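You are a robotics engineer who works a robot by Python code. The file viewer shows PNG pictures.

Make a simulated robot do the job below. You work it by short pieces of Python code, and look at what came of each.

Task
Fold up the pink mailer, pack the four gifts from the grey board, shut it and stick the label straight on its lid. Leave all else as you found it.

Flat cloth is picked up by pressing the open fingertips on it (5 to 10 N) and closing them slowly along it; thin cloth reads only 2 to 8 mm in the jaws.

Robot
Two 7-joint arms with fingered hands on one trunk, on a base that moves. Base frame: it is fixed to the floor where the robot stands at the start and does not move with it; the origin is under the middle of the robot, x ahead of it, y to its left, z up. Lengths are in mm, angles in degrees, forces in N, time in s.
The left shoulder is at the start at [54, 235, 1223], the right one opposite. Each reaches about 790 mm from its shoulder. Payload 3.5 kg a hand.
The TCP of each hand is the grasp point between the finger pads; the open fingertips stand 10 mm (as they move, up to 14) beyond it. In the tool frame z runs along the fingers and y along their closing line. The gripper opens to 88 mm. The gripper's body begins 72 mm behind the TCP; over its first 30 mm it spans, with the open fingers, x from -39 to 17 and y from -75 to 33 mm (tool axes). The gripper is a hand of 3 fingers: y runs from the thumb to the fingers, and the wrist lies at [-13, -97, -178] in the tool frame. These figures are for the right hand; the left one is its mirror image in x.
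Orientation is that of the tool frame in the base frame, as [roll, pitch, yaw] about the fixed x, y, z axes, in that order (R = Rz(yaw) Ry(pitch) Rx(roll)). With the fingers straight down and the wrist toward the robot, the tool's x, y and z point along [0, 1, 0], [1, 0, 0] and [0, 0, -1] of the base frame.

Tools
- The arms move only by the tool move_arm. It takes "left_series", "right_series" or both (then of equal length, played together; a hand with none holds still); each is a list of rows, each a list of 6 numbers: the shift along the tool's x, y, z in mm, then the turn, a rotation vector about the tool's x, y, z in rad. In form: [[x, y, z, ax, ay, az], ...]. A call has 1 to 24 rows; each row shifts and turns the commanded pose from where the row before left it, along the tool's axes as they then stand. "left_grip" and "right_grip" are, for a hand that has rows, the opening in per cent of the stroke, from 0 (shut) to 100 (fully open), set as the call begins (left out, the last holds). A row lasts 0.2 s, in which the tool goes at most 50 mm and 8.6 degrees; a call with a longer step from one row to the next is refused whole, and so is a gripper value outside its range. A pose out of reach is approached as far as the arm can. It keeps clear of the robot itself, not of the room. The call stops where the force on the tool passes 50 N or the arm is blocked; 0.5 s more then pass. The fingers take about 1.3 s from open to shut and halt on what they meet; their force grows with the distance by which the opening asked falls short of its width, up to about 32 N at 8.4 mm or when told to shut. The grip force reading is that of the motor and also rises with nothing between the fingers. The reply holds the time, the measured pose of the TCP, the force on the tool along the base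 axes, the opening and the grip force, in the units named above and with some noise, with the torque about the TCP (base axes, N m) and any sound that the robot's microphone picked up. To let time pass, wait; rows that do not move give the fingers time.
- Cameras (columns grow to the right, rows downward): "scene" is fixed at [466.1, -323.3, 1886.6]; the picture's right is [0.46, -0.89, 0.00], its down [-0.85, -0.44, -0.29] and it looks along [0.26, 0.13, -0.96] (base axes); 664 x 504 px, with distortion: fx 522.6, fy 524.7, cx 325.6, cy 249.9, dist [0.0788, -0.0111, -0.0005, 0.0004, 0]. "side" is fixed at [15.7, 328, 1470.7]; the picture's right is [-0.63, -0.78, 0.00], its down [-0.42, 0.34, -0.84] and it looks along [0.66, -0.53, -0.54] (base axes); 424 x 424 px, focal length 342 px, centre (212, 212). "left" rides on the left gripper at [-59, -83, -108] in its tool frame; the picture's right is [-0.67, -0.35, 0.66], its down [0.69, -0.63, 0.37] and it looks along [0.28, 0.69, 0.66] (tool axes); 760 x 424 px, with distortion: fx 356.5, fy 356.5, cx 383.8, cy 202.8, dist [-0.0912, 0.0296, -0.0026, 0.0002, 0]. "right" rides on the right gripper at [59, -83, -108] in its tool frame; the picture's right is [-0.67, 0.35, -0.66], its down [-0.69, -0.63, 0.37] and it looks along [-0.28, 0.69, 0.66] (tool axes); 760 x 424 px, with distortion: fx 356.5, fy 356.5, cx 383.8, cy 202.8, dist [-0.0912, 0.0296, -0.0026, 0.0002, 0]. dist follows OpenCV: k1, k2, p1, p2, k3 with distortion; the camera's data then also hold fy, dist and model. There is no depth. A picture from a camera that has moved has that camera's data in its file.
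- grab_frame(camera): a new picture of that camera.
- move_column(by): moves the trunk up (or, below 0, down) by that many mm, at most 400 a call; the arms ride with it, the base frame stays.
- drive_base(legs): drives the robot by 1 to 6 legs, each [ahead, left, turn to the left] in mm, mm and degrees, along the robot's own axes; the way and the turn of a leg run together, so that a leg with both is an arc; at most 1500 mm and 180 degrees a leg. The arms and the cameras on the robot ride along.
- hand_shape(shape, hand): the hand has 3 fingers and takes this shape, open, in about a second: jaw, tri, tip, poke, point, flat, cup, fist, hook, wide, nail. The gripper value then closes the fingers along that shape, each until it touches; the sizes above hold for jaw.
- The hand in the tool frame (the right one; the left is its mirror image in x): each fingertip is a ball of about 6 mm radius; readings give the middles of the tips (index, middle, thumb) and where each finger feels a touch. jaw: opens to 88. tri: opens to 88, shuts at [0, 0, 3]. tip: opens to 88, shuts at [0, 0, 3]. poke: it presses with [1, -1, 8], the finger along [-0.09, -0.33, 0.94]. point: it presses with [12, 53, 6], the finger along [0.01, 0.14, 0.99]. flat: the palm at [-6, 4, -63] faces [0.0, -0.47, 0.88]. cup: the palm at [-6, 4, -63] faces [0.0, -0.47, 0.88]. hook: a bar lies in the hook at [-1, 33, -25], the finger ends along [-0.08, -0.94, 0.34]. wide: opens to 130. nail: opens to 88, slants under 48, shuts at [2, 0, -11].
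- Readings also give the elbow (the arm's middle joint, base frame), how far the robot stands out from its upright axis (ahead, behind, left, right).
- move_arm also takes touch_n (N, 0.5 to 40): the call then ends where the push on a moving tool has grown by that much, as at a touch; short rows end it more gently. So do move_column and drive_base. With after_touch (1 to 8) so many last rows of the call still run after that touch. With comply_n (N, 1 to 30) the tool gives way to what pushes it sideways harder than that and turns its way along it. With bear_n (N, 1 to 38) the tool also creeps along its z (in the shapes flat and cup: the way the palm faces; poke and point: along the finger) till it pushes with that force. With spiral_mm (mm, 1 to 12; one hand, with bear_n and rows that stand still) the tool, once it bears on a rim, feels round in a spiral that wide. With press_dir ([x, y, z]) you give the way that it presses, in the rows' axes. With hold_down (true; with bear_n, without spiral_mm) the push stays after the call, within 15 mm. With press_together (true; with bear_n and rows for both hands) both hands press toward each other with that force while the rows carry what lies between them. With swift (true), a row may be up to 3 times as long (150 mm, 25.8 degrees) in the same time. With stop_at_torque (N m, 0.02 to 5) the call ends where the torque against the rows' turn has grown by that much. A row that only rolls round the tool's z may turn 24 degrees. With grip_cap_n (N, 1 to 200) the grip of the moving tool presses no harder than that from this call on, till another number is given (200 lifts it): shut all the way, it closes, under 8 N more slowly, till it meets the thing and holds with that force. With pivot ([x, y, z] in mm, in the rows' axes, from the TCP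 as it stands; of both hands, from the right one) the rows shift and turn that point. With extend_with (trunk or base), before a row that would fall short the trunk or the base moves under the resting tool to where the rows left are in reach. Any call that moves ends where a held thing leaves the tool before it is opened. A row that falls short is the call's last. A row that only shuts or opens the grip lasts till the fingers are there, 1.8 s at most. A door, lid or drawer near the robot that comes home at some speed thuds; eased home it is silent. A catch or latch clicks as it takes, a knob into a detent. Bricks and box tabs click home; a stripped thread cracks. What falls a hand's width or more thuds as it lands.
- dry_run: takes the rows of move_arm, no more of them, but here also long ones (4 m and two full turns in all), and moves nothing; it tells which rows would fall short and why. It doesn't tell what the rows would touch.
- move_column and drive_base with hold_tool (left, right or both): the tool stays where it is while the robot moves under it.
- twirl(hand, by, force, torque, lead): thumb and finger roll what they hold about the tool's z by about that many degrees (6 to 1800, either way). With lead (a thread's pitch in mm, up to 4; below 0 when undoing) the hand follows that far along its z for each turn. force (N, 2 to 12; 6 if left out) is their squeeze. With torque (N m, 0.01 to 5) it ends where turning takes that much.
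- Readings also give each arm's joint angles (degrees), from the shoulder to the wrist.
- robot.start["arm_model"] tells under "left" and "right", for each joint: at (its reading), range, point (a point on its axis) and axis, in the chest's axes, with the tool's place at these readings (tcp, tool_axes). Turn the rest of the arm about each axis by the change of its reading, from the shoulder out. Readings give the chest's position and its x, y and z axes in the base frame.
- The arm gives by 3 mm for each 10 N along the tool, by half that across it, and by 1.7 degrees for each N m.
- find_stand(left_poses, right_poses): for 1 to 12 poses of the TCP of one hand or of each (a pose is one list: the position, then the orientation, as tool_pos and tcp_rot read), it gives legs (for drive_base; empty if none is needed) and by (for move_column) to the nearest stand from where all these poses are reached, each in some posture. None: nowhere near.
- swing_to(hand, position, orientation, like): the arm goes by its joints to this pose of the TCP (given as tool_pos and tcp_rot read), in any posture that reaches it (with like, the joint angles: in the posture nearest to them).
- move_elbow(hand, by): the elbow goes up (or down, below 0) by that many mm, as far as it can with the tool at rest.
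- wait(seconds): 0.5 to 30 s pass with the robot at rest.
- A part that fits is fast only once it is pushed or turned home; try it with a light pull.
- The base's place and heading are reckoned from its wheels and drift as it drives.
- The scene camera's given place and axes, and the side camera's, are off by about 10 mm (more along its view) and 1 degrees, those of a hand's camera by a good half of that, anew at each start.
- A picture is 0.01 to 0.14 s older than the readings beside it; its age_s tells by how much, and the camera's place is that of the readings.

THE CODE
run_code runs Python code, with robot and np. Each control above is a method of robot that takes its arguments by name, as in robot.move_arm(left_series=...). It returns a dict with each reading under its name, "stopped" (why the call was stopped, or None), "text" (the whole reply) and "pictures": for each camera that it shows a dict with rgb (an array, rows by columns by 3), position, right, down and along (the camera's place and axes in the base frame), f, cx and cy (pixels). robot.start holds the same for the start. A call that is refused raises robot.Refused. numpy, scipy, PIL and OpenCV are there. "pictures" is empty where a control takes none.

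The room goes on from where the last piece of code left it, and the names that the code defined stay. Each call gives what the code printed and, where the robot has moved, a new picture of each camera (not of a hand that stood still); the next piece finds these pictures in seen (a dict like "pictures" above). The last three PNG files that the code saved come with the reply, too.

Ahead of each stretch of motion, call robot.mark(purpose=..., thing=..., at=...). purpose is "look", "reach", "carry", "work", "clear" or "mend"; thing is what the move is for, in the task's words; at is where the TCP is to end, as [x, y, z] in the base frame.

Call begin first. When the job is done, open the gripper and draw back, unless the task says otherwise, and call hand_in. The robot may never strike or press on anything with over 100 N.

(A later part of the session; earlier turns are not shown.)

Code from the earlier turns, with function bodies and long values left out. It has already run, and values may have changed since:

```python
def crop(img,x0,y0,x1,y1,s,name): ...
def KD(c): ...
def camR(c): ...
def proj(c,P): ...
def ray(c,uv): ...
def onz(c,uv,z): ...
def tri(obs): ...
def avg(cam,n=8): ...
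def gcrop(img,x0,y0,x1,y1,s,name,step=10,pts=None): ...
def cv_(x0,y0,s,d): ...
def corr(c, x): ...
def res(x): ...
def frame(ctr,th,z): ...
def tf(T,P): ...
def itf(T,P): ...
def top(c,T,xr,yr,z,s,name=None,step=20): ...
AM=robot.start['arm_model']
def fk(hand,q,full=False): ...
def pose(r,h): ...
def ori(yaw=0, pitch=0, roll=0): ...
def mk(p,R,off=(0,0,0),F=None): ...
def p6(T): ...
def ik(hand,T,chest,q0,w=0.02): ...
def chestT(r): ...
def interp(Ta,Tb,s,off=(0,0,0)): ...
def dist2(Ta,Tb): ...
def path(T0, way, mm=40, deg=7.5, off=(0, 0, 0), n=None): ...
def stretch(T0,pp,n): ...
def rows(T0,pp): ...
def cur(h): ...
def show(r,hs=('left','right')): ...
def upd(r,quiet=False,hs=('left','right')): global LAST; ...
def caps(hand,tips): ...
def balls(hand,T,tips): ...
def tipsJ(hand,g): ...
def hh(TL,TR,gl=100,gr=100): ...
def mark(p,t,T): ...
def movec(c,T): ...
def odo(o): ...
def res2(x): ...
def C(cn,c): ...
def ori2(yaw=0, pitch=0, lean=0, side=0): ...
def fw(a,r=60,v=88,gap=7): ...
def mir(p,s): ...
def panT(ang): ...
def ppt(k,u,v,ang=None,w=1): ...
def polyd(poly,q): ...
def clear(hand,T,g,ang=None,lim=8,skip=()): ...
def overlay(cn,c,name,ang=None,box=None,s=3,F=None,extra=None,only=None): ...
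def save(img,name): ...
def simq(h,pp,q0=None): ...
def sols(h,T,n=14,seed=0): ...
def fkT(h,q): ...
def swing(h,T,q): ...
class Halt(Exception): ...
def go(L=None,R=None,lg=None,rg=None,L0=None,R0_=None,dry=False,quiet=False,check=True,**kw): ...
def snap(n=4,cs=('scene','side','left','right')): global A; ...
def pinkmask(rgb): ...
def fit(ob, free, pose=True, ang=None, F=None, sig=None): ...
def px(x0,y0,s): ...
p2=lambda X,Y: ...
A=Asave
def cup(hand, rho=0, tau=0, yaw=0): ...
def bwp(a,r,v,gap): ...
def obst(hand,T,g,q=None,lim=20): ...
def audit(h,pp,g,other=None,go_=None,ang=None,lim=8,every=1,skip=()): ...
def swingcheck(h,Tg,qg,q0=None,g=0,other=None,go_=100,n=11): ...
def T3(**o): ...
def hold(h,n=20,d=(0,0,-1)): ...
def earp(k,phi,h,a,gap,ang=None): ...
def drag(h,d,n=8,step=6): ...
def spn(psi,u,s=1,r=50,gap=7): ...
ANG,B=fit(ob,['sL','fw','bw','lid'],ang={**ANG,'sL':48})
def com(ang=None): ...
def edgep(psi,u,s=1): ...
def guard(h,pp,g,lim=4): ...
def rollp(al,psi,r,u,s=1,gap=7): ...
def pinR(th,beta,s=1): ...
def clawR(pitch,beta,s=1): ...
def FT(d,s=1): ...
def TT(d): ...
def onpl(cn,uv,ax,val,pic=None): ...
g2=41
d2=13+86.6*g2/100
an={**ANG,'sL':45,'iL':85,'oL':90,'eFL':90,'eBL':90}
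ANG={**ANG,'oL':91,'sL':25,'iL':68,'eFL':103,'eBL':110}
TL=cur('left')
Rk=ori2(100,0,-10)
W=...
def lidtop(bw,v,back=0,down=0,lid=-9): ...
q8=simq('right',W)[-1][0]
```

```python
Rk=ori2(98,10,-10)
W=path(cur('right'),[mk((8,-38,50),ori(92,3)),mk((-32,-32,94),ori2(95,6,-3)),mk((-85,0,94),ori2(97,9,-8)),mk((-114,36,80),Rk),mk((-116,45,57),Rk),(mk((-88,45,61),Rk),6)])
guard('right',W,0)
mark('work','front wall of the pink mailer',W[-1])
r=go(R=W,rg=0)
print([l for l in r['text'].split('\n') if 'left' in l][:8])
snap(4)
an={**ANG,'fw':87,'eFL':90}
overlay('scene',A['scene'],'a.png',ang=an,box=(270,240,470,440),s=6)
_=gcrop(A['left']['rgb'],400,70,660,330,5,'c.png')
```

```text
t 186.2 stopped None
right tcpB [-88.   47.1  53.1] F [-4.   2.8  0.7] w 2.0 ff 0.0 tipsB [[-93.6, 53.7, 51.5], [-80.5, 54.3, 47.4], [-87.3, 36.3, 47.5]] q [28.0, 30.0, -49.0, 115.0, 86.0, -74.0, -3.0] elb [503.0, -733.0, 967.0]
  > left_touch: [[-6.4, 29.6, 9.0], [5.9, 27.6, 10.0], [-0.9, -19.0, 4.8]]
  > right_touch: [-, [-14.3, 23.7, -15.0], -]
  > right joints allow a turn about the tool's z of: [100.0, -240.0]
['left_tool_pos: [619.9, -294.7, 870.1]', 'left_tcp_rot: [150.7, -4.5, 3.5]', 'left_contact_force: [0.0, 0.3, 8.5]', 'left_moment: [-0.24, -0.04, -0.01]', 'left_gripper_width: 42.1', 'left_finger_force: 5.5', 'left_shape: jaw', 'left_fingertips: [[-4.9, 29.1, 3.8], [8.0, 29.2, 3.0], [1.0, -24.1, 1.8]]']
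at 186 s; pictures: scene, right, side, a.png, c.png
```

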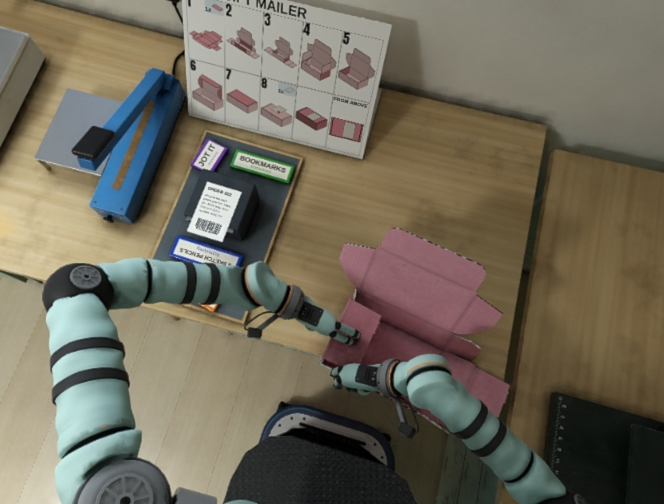

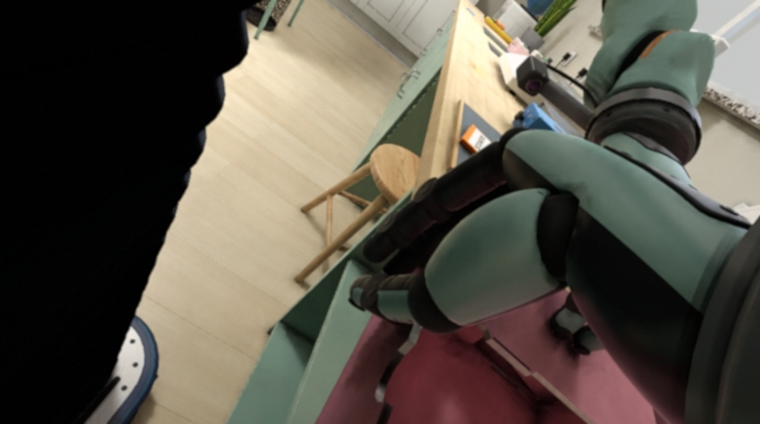

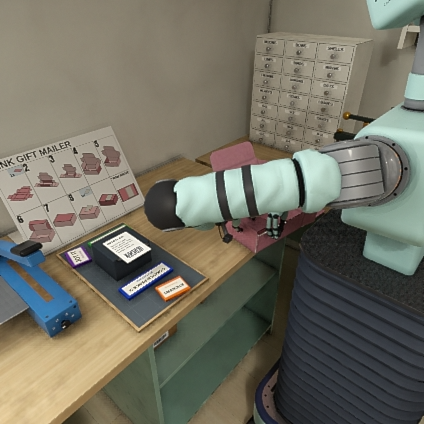

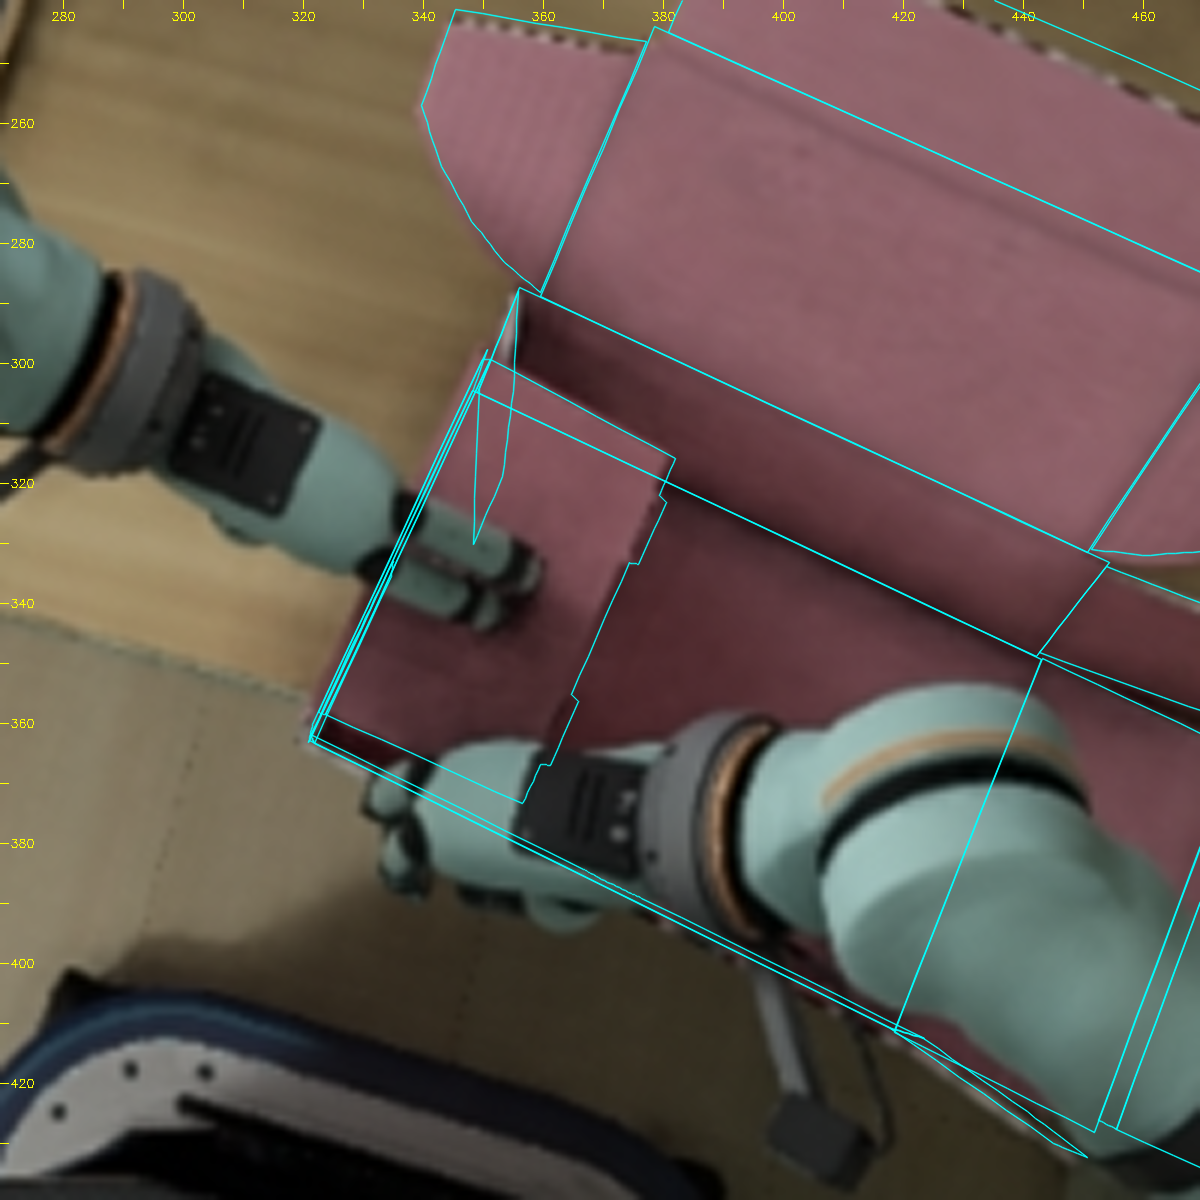

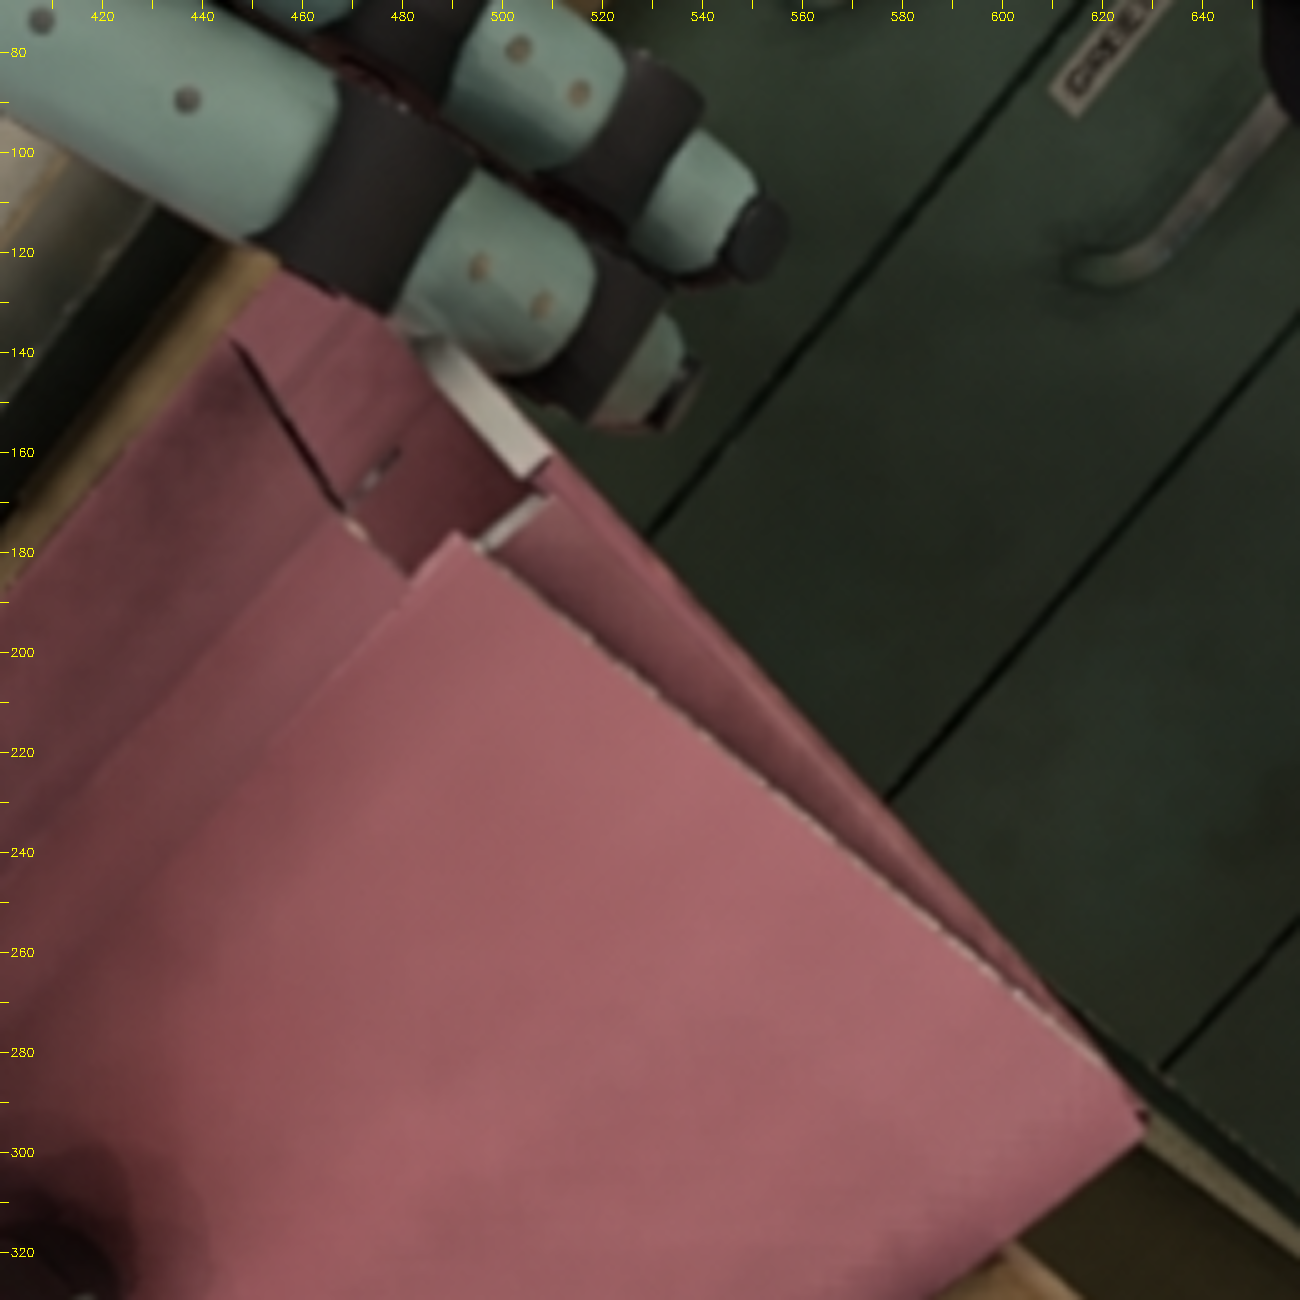

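```python
Rh=ori2(88,18,0)
W=path(cur('right'),[(mk((-103,44,62),Rk),10),mk((-104,25,112),Rk),mk((-40,-20,200),ori2(94,14,-5)),mk((90,-25,268),Rh),mk((186,-22,258),Rh),mk((208,-20,236),Rh),(mk((207,-20,215),Rh),22)],mm=48)
TL=cur('left'); TL2=TL.copy(); TL2[:3,3]+=B[:3,:3]@np.array([0,2.,5.])
audit('right',W,0,TL2,g2,{**ANG,'fw':76,'bw':70},every=1)
WL=[TL]*(len(W)-4)+[interp(TL,TL2,s,(0,0,0)) for s in (.33,.66,1,1)]
guard('right',W,0)
mark('reach','lid and back wall of the pink mailer',W[-1])
r=go(L=WL,R=W)
snap(4)
an={**ANG,'fw':76,'eFL':92,'bw':70}
overlay('scene',A['scene'],'a.png',ang=an,box=(270,190,540,440),s=5)
overlay('right',A['right'],'b.png',ang=an,s=2)
_=gcrop(A['left']['rgb'],400,70,660,330,5,'c.png')
```

```text
0 [-95, 46, 58] [('fw', 'midD', -4.6)] [] (40, 'idxP', 'palm2') [27, 31, -49, 117, 86, -73, -3] 0.0 [-132, -345, 165]
1 [-103, 44, 62] [('fw', 'midD', 3.2)] [] (49, 'idxP', 'palm2') [26, 31, -49, 119, 85, -73, -1] 0.0 [-136, -348, 165]
2 [-104, 35, 87] [] [] (58, 'idxP', 'midP') [28, 34, -48, 123, 87, -75, 3] 0.0 [-126, -358, 175]
3 [-104, 25, 112] [] [] (66, 'idxP', 'midP') [30, 37, -47, 127, 90, -77, 7] 0.0 [-115, -367, 188]
4 [-83, 10, 141] [] [] (69, 'idxP', 'midP') [32, 41, -42, 130, 95, -77, 7] 0.0 [-105, -383, 206]
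5 [-61, -5, 171] [] [] (81, 'idxP', 'midD') [34, 45, -37, 131, 99, -76, 7] 0.0 [-96, -397, 225]
6 [-40, -20, 200] [] [] (104, 'idxP', 'midD') [35, 48, -33, 131, 105, -76, 7] 0.0 [-89, -411, 245]
7 [-8, -21, 217] [] [] (115, 'midP', 'midD') [38, 49, -30, 127, 108, -77, 5] 0.0 [-78, -408, 255]
8 [25, -23, 234] [] [] (131, 'midP', 'idxD') [41, 49, -28, 122, 111, -77, 2] 0.0 [-68, -403, 265]
9 [57, -24, 251] [] [] (151, 'midP', 'idxD') [44, 48, -27, 116, 113, -78, 0] 0.0 [-57, -397, 275]
10 [90, -25, 268] [] [] (176, 'midP', 'idxD') [48, 48, -26, 111, 115, -79, -2] 0.0 [-46, -389, 285]
11 [122, -24, 265] [] [] (189, 'midP', 'idxD') [50, 45, -26, 103, 117, -81, -7] 0.0 [-36, -375, 287]
12 [154, -23, 261] [] [] (206, 'midP', 'idxD') [53, 43, -26, 94, 118, -83, -12] 0.0 [-26, -359, 290]
13 [186, -22, 258] [] [] (226, 'midP', 'idxD') [56, 40, -26, 84, 120, -85, -17] 0.0 [-15, -340, 296]
14 [208, -20, 236] [] [] (232, 'midP', 'idxD') [57, 37, -26, 76, 119, -85, -23] 0.0 [-11, -323, 292]
15 [207, -20, 215] [] [] (222, 'midP', 'idxD') [55, 36, -26, 76, 118, -84, -25] 0.0 [-16, -322, 281]
t 190.6 stopped None
left tcpB [-4.9 95.9 73.2] F [-0.  -0.7  6.3] w 35.5 ff 3.2 tipsB [[-10.0, 71.4, 81.1], [4.3, 73.5, 83.8], [-4.9, 114.6, 60.4]] q [68.0, 56.0, -98.0, 103.0, -11.0, 30.0, 48.0] elb [464.0, 58.0, 1154.0]
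right tcpB [205.3 -21.3 214.9] F [-1.  -0.1  0.8] w 0.1 ff 24.8 tipsB [[200.9, -22.4, 212.7], [215.7, -21.0, 213.5], [207.8, -20.1, 216.2]] q [55.0, 36.0, -26.0, 78.0, 118.0, -84.0, -24.0] elb [618.0, -718.0, 1079.0]
  > left_touch: [[-7.9, 26.7, 10.1], [4.7, 24.4, 10.1], [-0.1, -18.3, 5.4]]
  > left joints allow a turn about the tool's z of: [220.0, -160.0]
  > right joints allow a turn about the tool's z of: [140.0, -70.0]
at 191 s; pictures: scene, right, left, side, a.png, b.png, c.png
```

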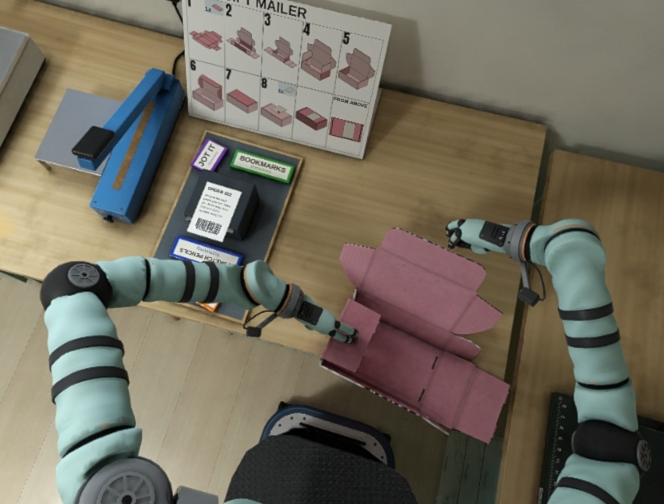

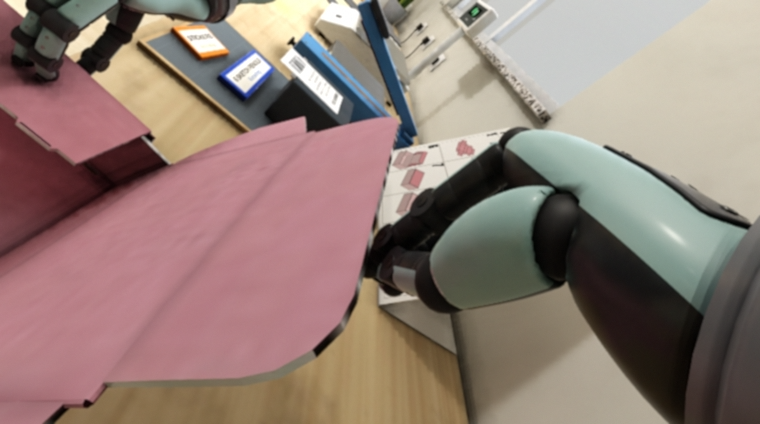

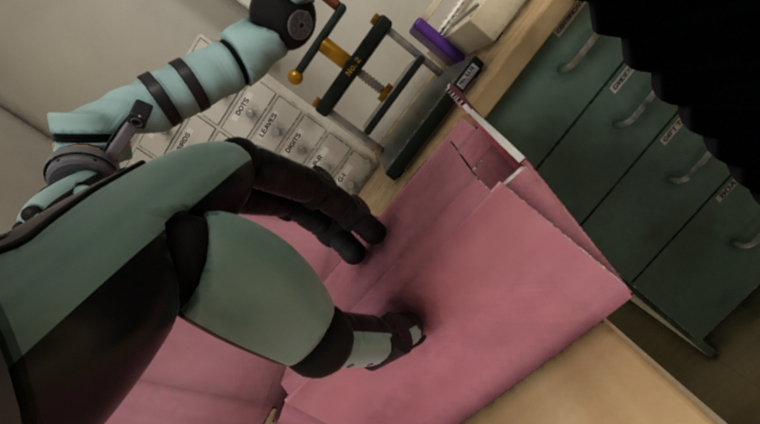

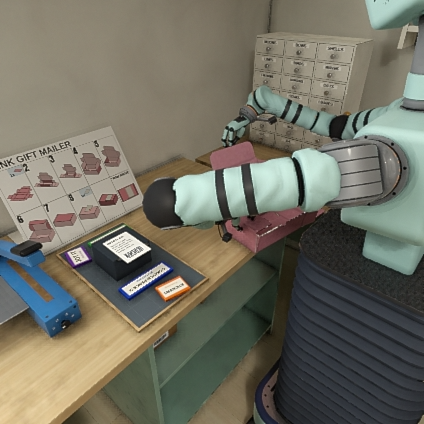

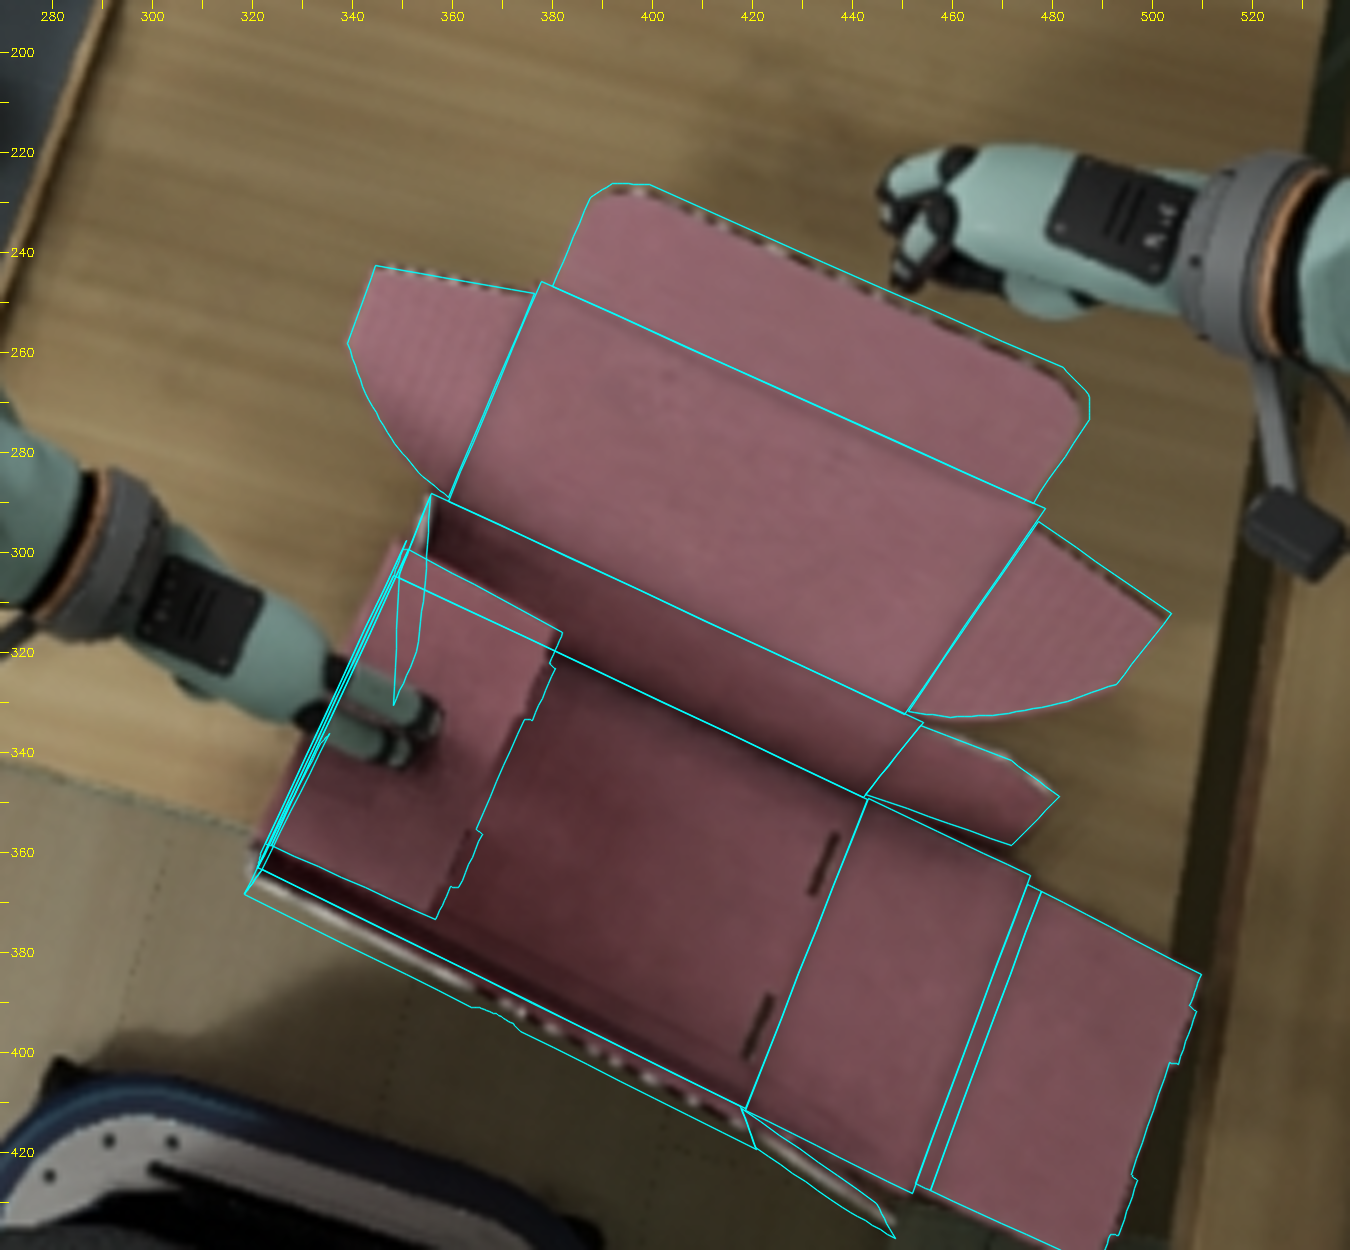

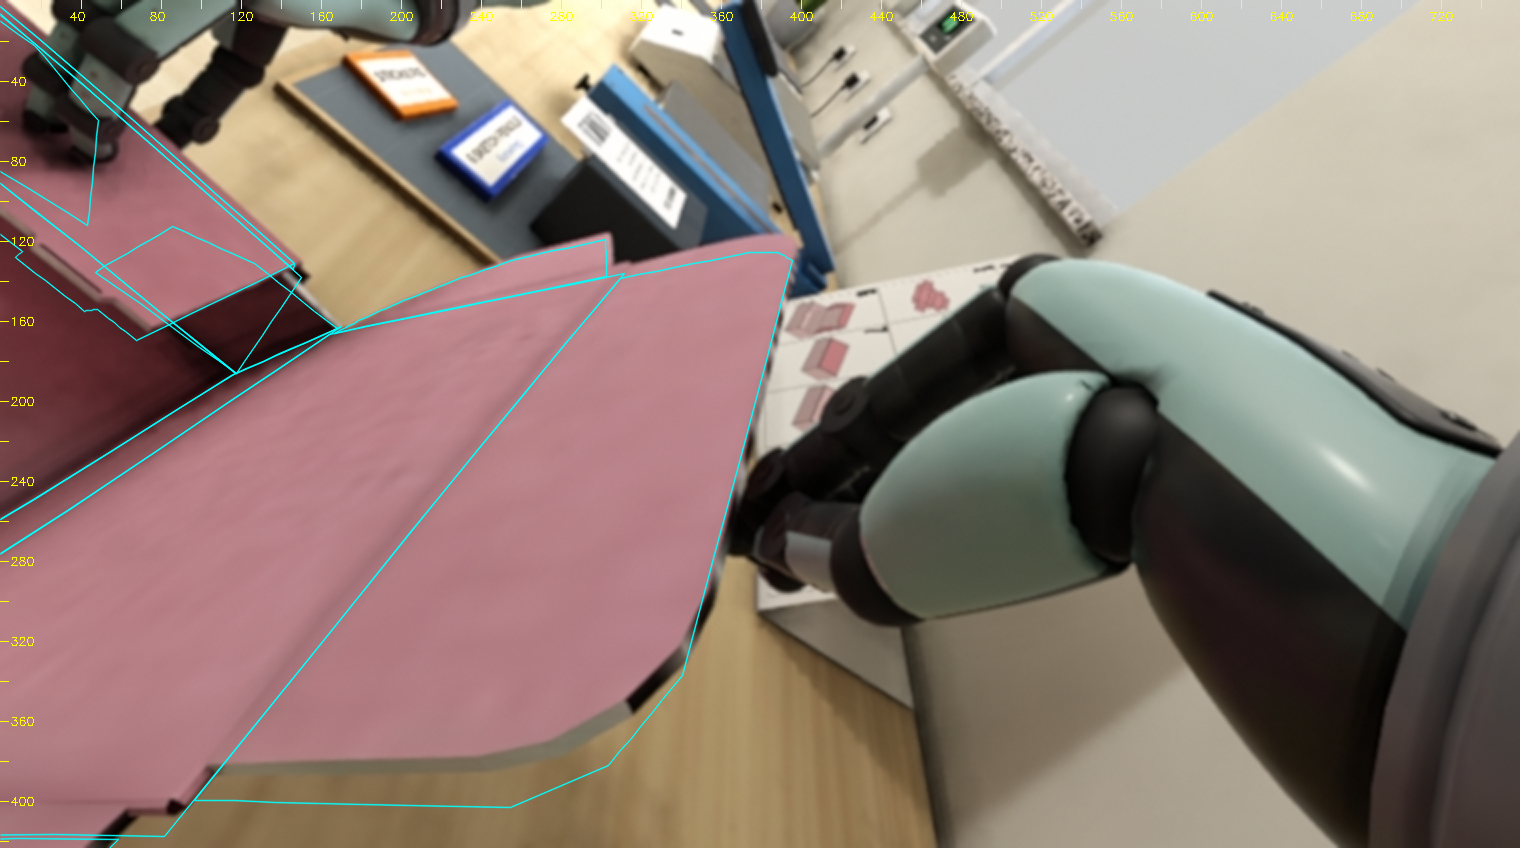

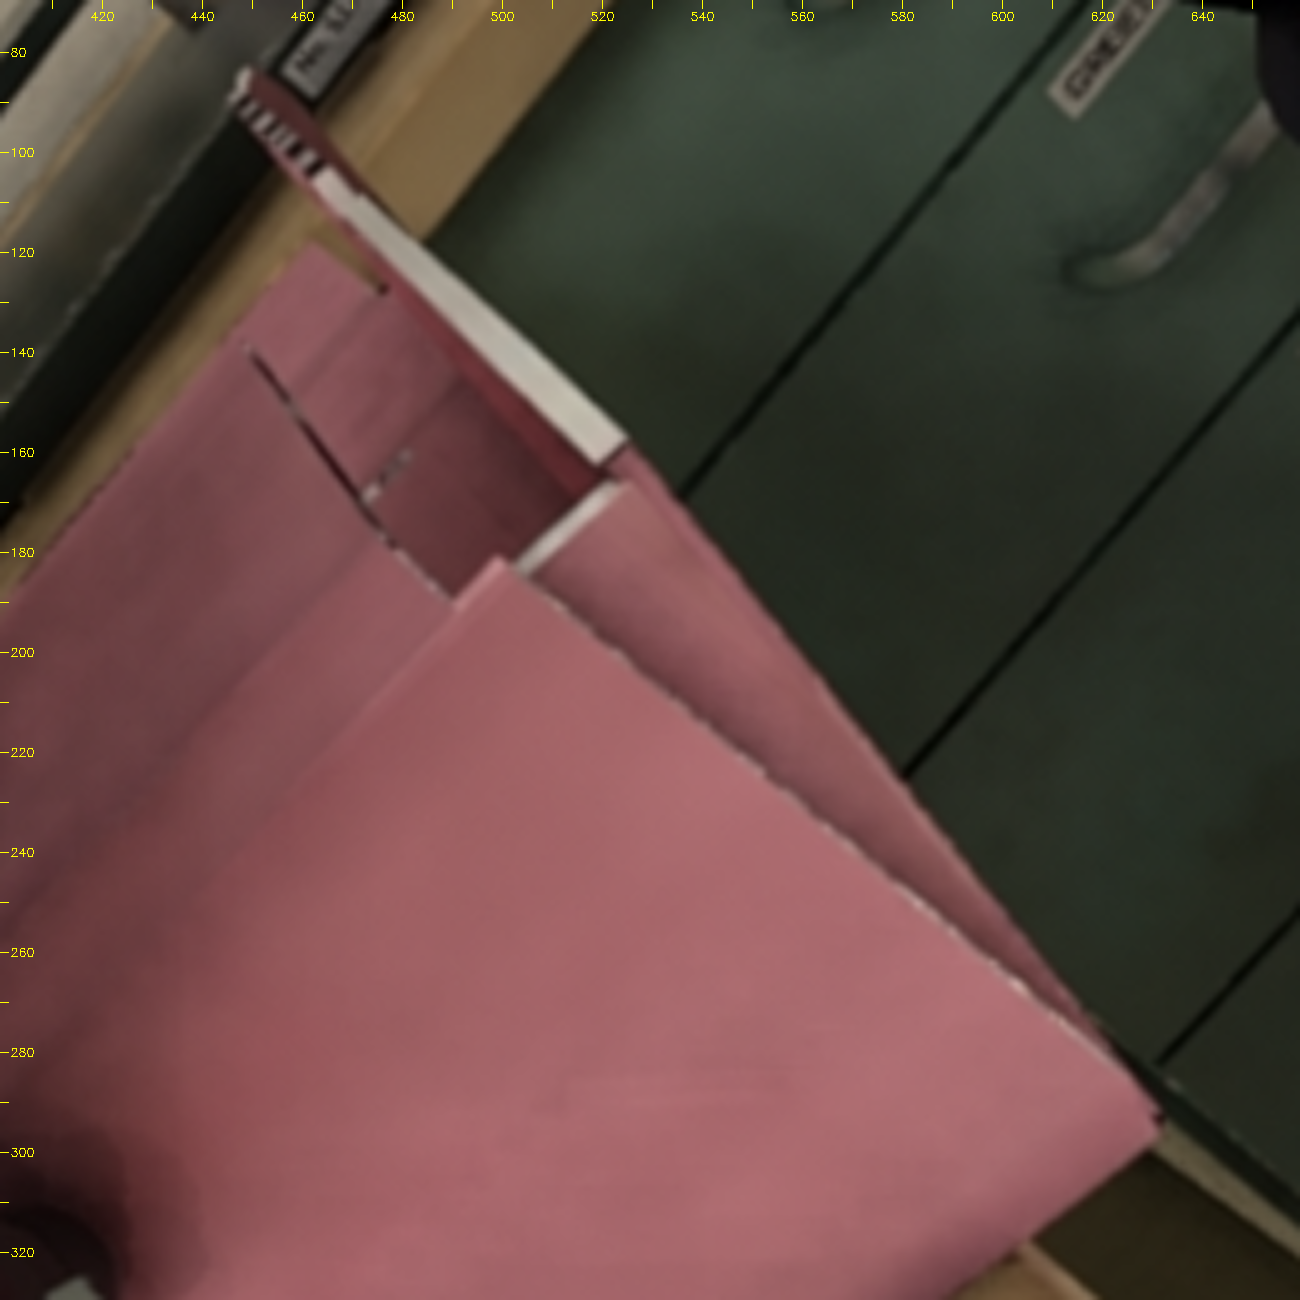

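```python
W=[]
for bw,ld in [(69.5,-9),(71,-9),(72,-7),(74,-6),(77,-5),(80,-4),(83,-4),(86,-4)]:
    e=lidtop(bw,-20,lid=ld); W.append(mk(e+[11,0,-14],Rh))
TL=cur('left'); TL2=TL.copy(); TL2[:3,3]+=B[:3,:3]@np.array([0,1.,4.5])
WL=[interp(TL,TL2,.6,(0,0,0))]+[TL2]*(len(W)-1)
audit('right',W,0,TL2,g2,{**ANG,'fw':80,'bw':70},every=3)
mark('work','lid and back wall of the pink mailer',W[-1])
r=go(L=WL,R=W)
snap(4)
an={**ANG,'fw':80,'eFL':90,'eBL':90,'bw':86,'lid':-4,'sL':45,'iL':40,'oL':89}
overlay('scene',A['scene'],'a.png',ang=an,box=(270,190,540,440),s=5)
overlay('right',A['right'],'b.png',ang=an,s=2)
_=gcrop(A['left']['rgb'],400,70,660,330,5,'c.png')
```

```text
0 [195, -20, 217] [('tuck', 'idxD', -0.6)] [] (212, 'midP', 'idxD') [54, 37, -26, 80, 117, -83, -23] 0.0 [-20, -331, 277]
3 [168, -20, 230] [('tuck', 'midD', -4.1)] [] (196, 'midP', 'idxD') [51, 40, -27, 89, 116, -82, -17] 0.0 [-28, -348, 275]
6 [122, -20, 242] [] [] (172, 'midP', 'idxD') [48, 44, -26, 102, 114, -80, -9] 0.0 [-41, -371, 273]
7 [109, -20, 244] [] [] (165, 'midP', 'idxD') [47, 45, -26, 106, 113, -79, -7] 0.0 [-45, -377, 271]
t 193.5 stopped None
left tcpB [-6.8 96.8 76.8] F [0.6 1.  0.8] w 33.8 ff 0.2 tipsB [[-11.0, 75.5, 84.1], [3.0, 76.7, 85.6], [-6.6, 117.3, 64.0]] q [69.0, 57.0, -98.0, 104.0, -11.0, 29.0, 48.0] elb [464.0, 60.0, 1160.0]
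right tcpB [110.3 -19.4 244.7] F [ 0.2 -0.2 -0.1] w 0.1 ff 25.2 tipsB [[105.9, -20.6, 242.5], [120.7, -19.2, 243.3], [112.8, -18.3, 245.9]] q [47.0, 45.0, -27.0, 106.0, 113.0, -78.0, -6.0] elb [591.0, -768.0, 1077.0]
  > left_touch: [[-8.0, 23.2, 9.5], -, [-0.3, -17.7, 5.2]]
  > left joints allow a turn about the tool's z of: [220.0, -160.0]
  > right joints allow a turn about the tool's z of: [120.0, -80.0]
at 193 s; pictures: scene, right, left, side, a.png, b.png, c.png
```

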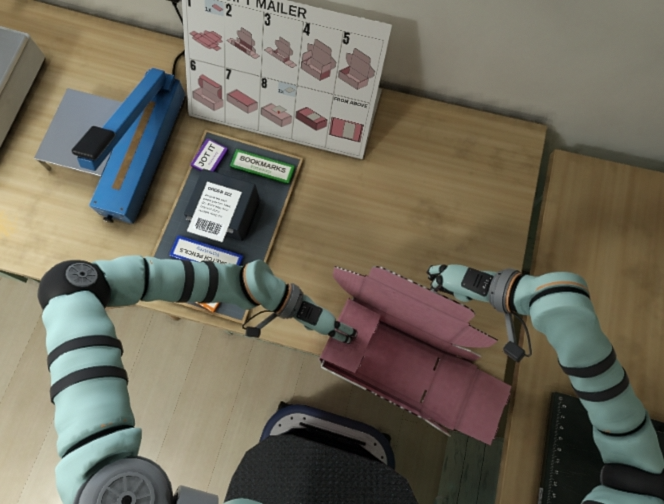

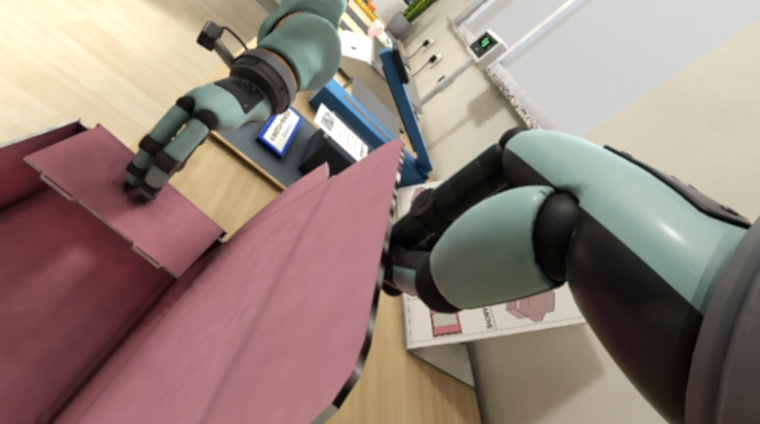

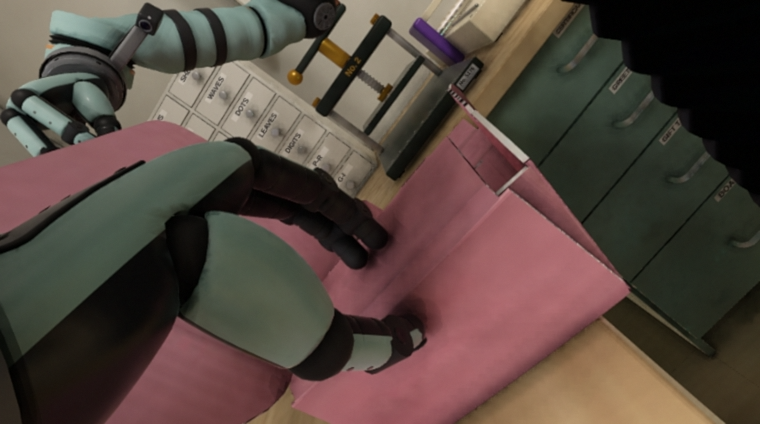

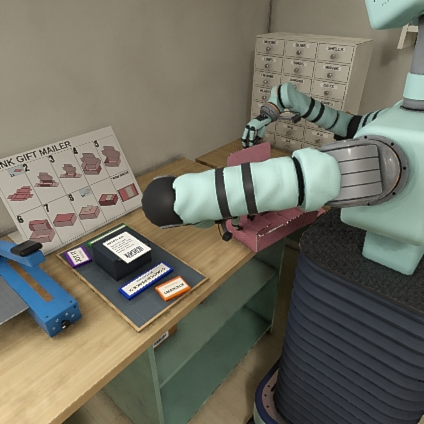

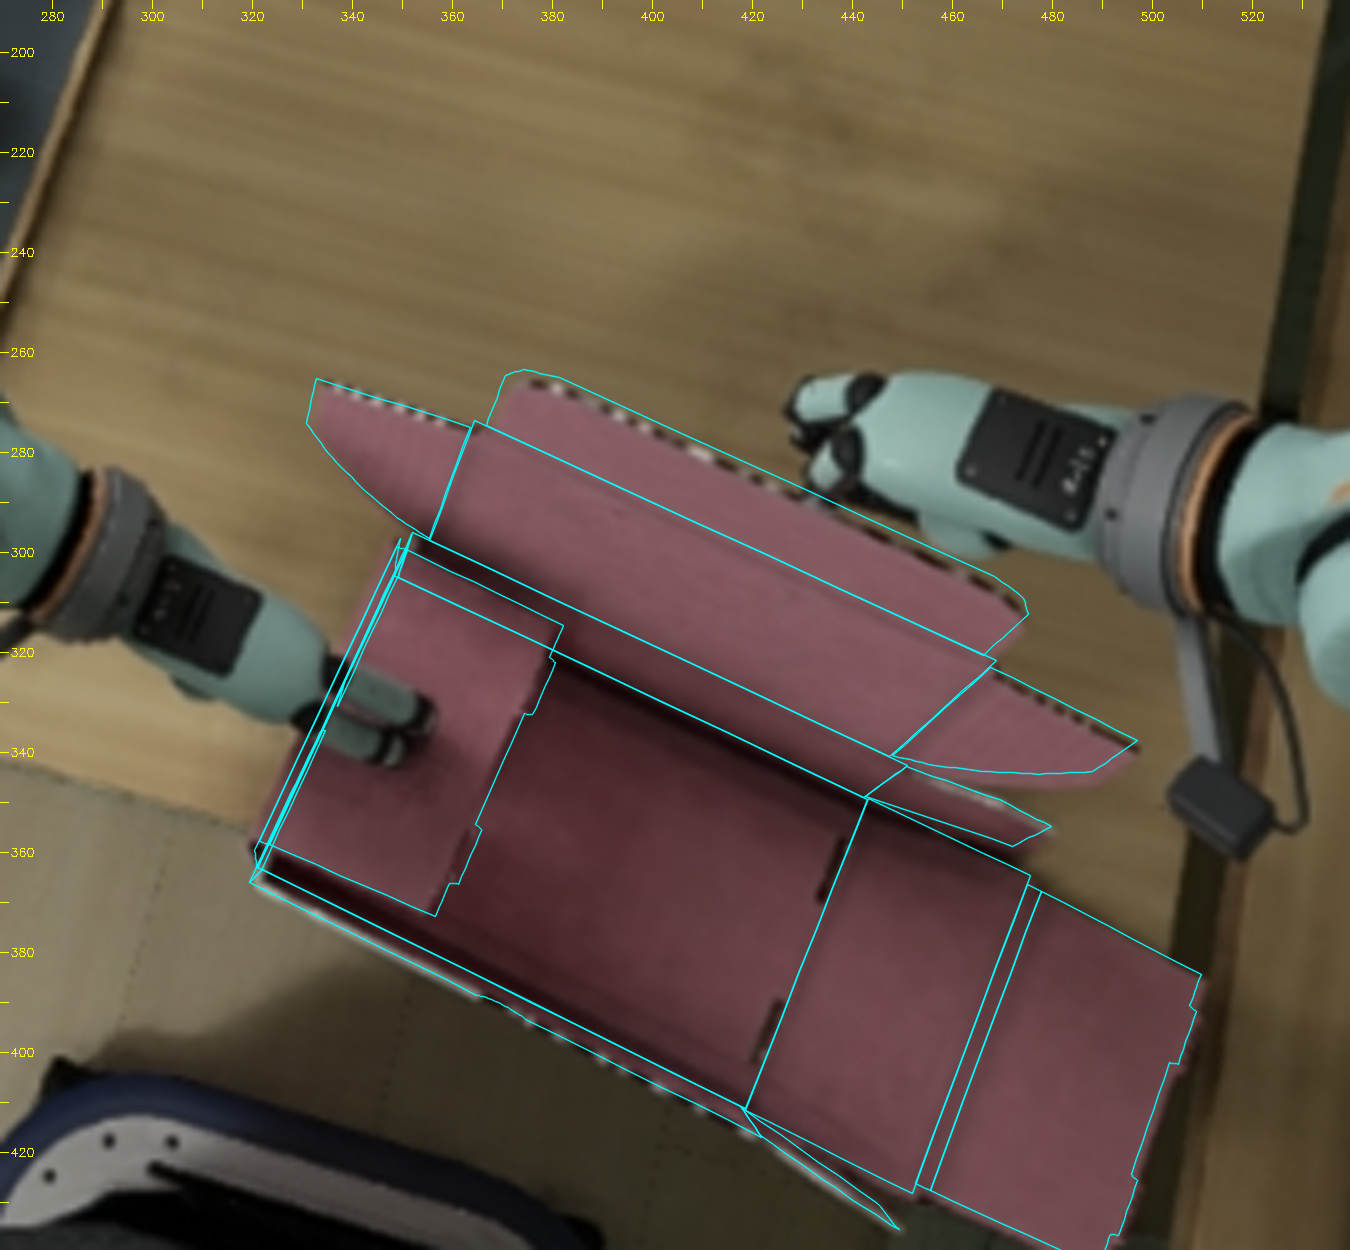

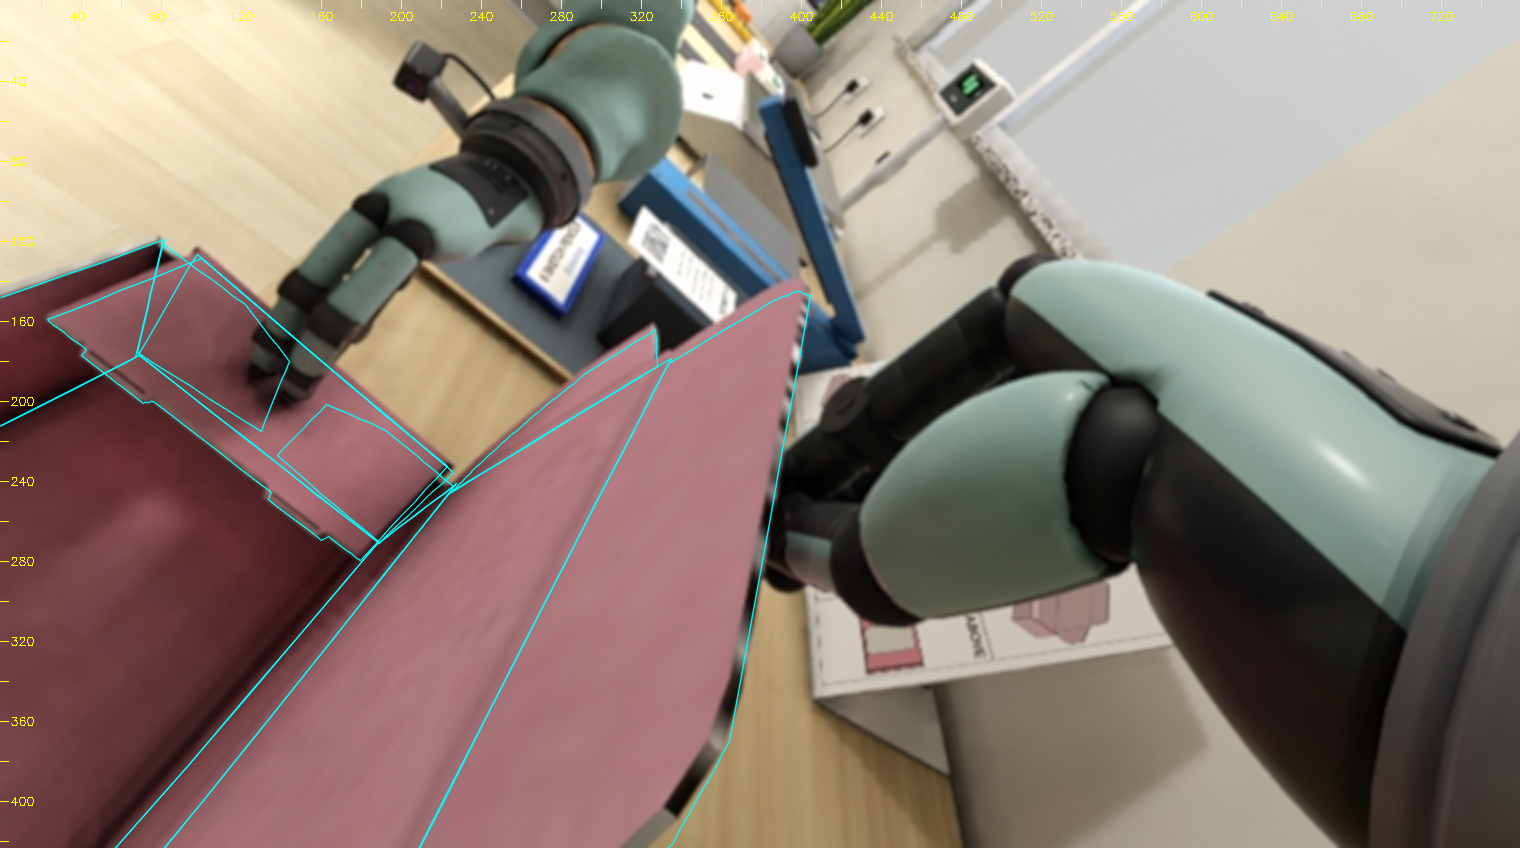

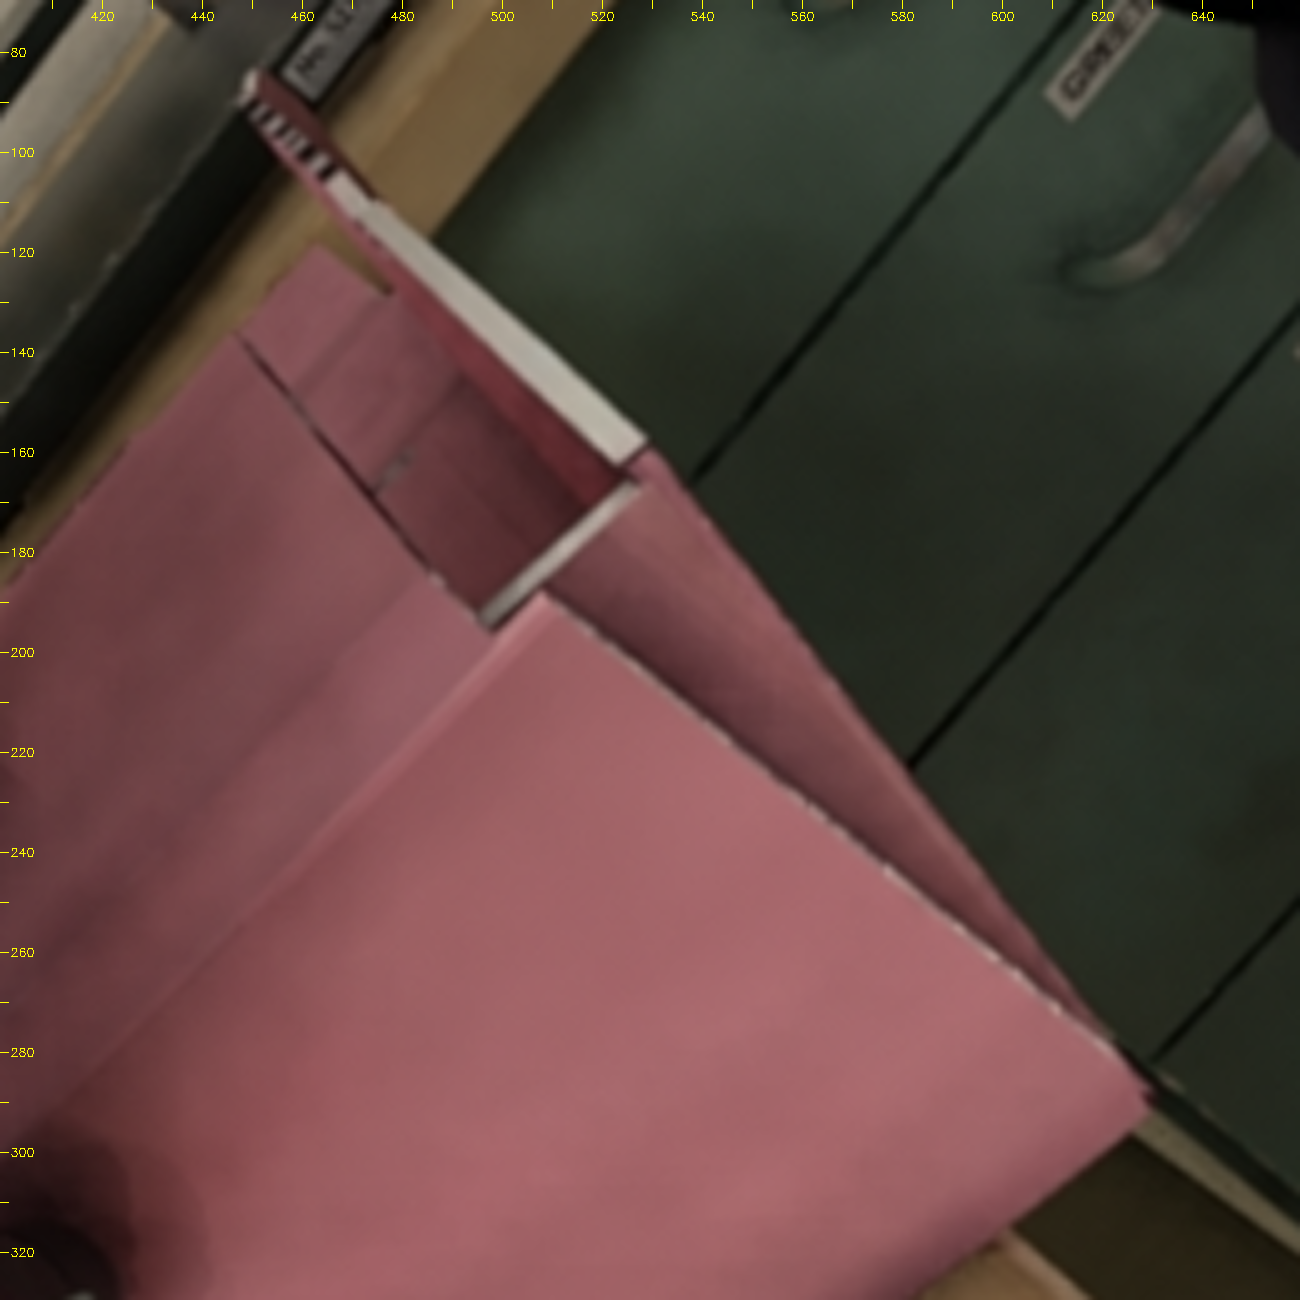

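```python
B=B@frame((-1.5,-0.5),-0.3,0)
ANG={**ANG,'fw':80,'eFL':90,'eBL':90,'bw':86,'lid':-4,'sL':45,'iL':40,'oL':88}
W=[mk((-3,v,z),clawR(pi,be),FT(d2)) for v,z,pi,be in [(73.5,81,30,5),(71.5,74,26,4),(70,67,22,3),(68.5,59,19,2),(68,51,16,1),(68,43,14,0)]]
for T in W: print(np.round(itf(B,tf(T,TT(d2))),1),end=' ')
mark('work','left inner wall of the pink mailer',W[-1])
try: r=go(L=W,touch_n=14)
except Halt as e: print(e)
snap(4)
an={**ANG,'sL':70,'iL':70,'oL':90}
overlay('scene',A['scene'],'a.png',ang=an,box=(290,260,420,400),s=8)
overlay('right',A['right'],'b.png',ang=an,box=(0,60,300,340),s=4,only=('iL','oL','floor'))
_=gcrop(A['left']['rgb'],400,70,660,330,5,'c.png')
```

```text
[ -5.1 115.9  57.5] [ -5.1 115.5  53.5] [ -5.  115.3  49.7] [ -5.  114.7  44.1] [ -5.  114.9  38.6] [ -5.  115.3  32.2] t 195.7 stopped stopped in row 6 (left hand): the held thing left the tool; the commanded pose is now the measured one
left tcpB [-4.2 92.2 42.7] F [-0.5 -0.6  2.9] w 37.8 ff 0.0 tipsB [[-9.2, 66.7, 45.9], [4.8, 67.5, 45.8], [-4.2, 114.6, 34.4]] q [83.0, 47.0, -114.0, 100.0, -12.0, 23.0, 62.0] elb [512.0, 12.0, 1196.0]
  > left_touch: [[-5.2, 20.8, 6.0], [9.0, 21.4, 6.1], -]
  > left joints allow a turn about the tool's z of: [240.0, -160.0]
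  > stopped in row 6 (left hand): the held thing left the tool; the commanded pose is now the measured one
at 196 s; pictures: scene, left, side, a.png, b.png, c.png
```

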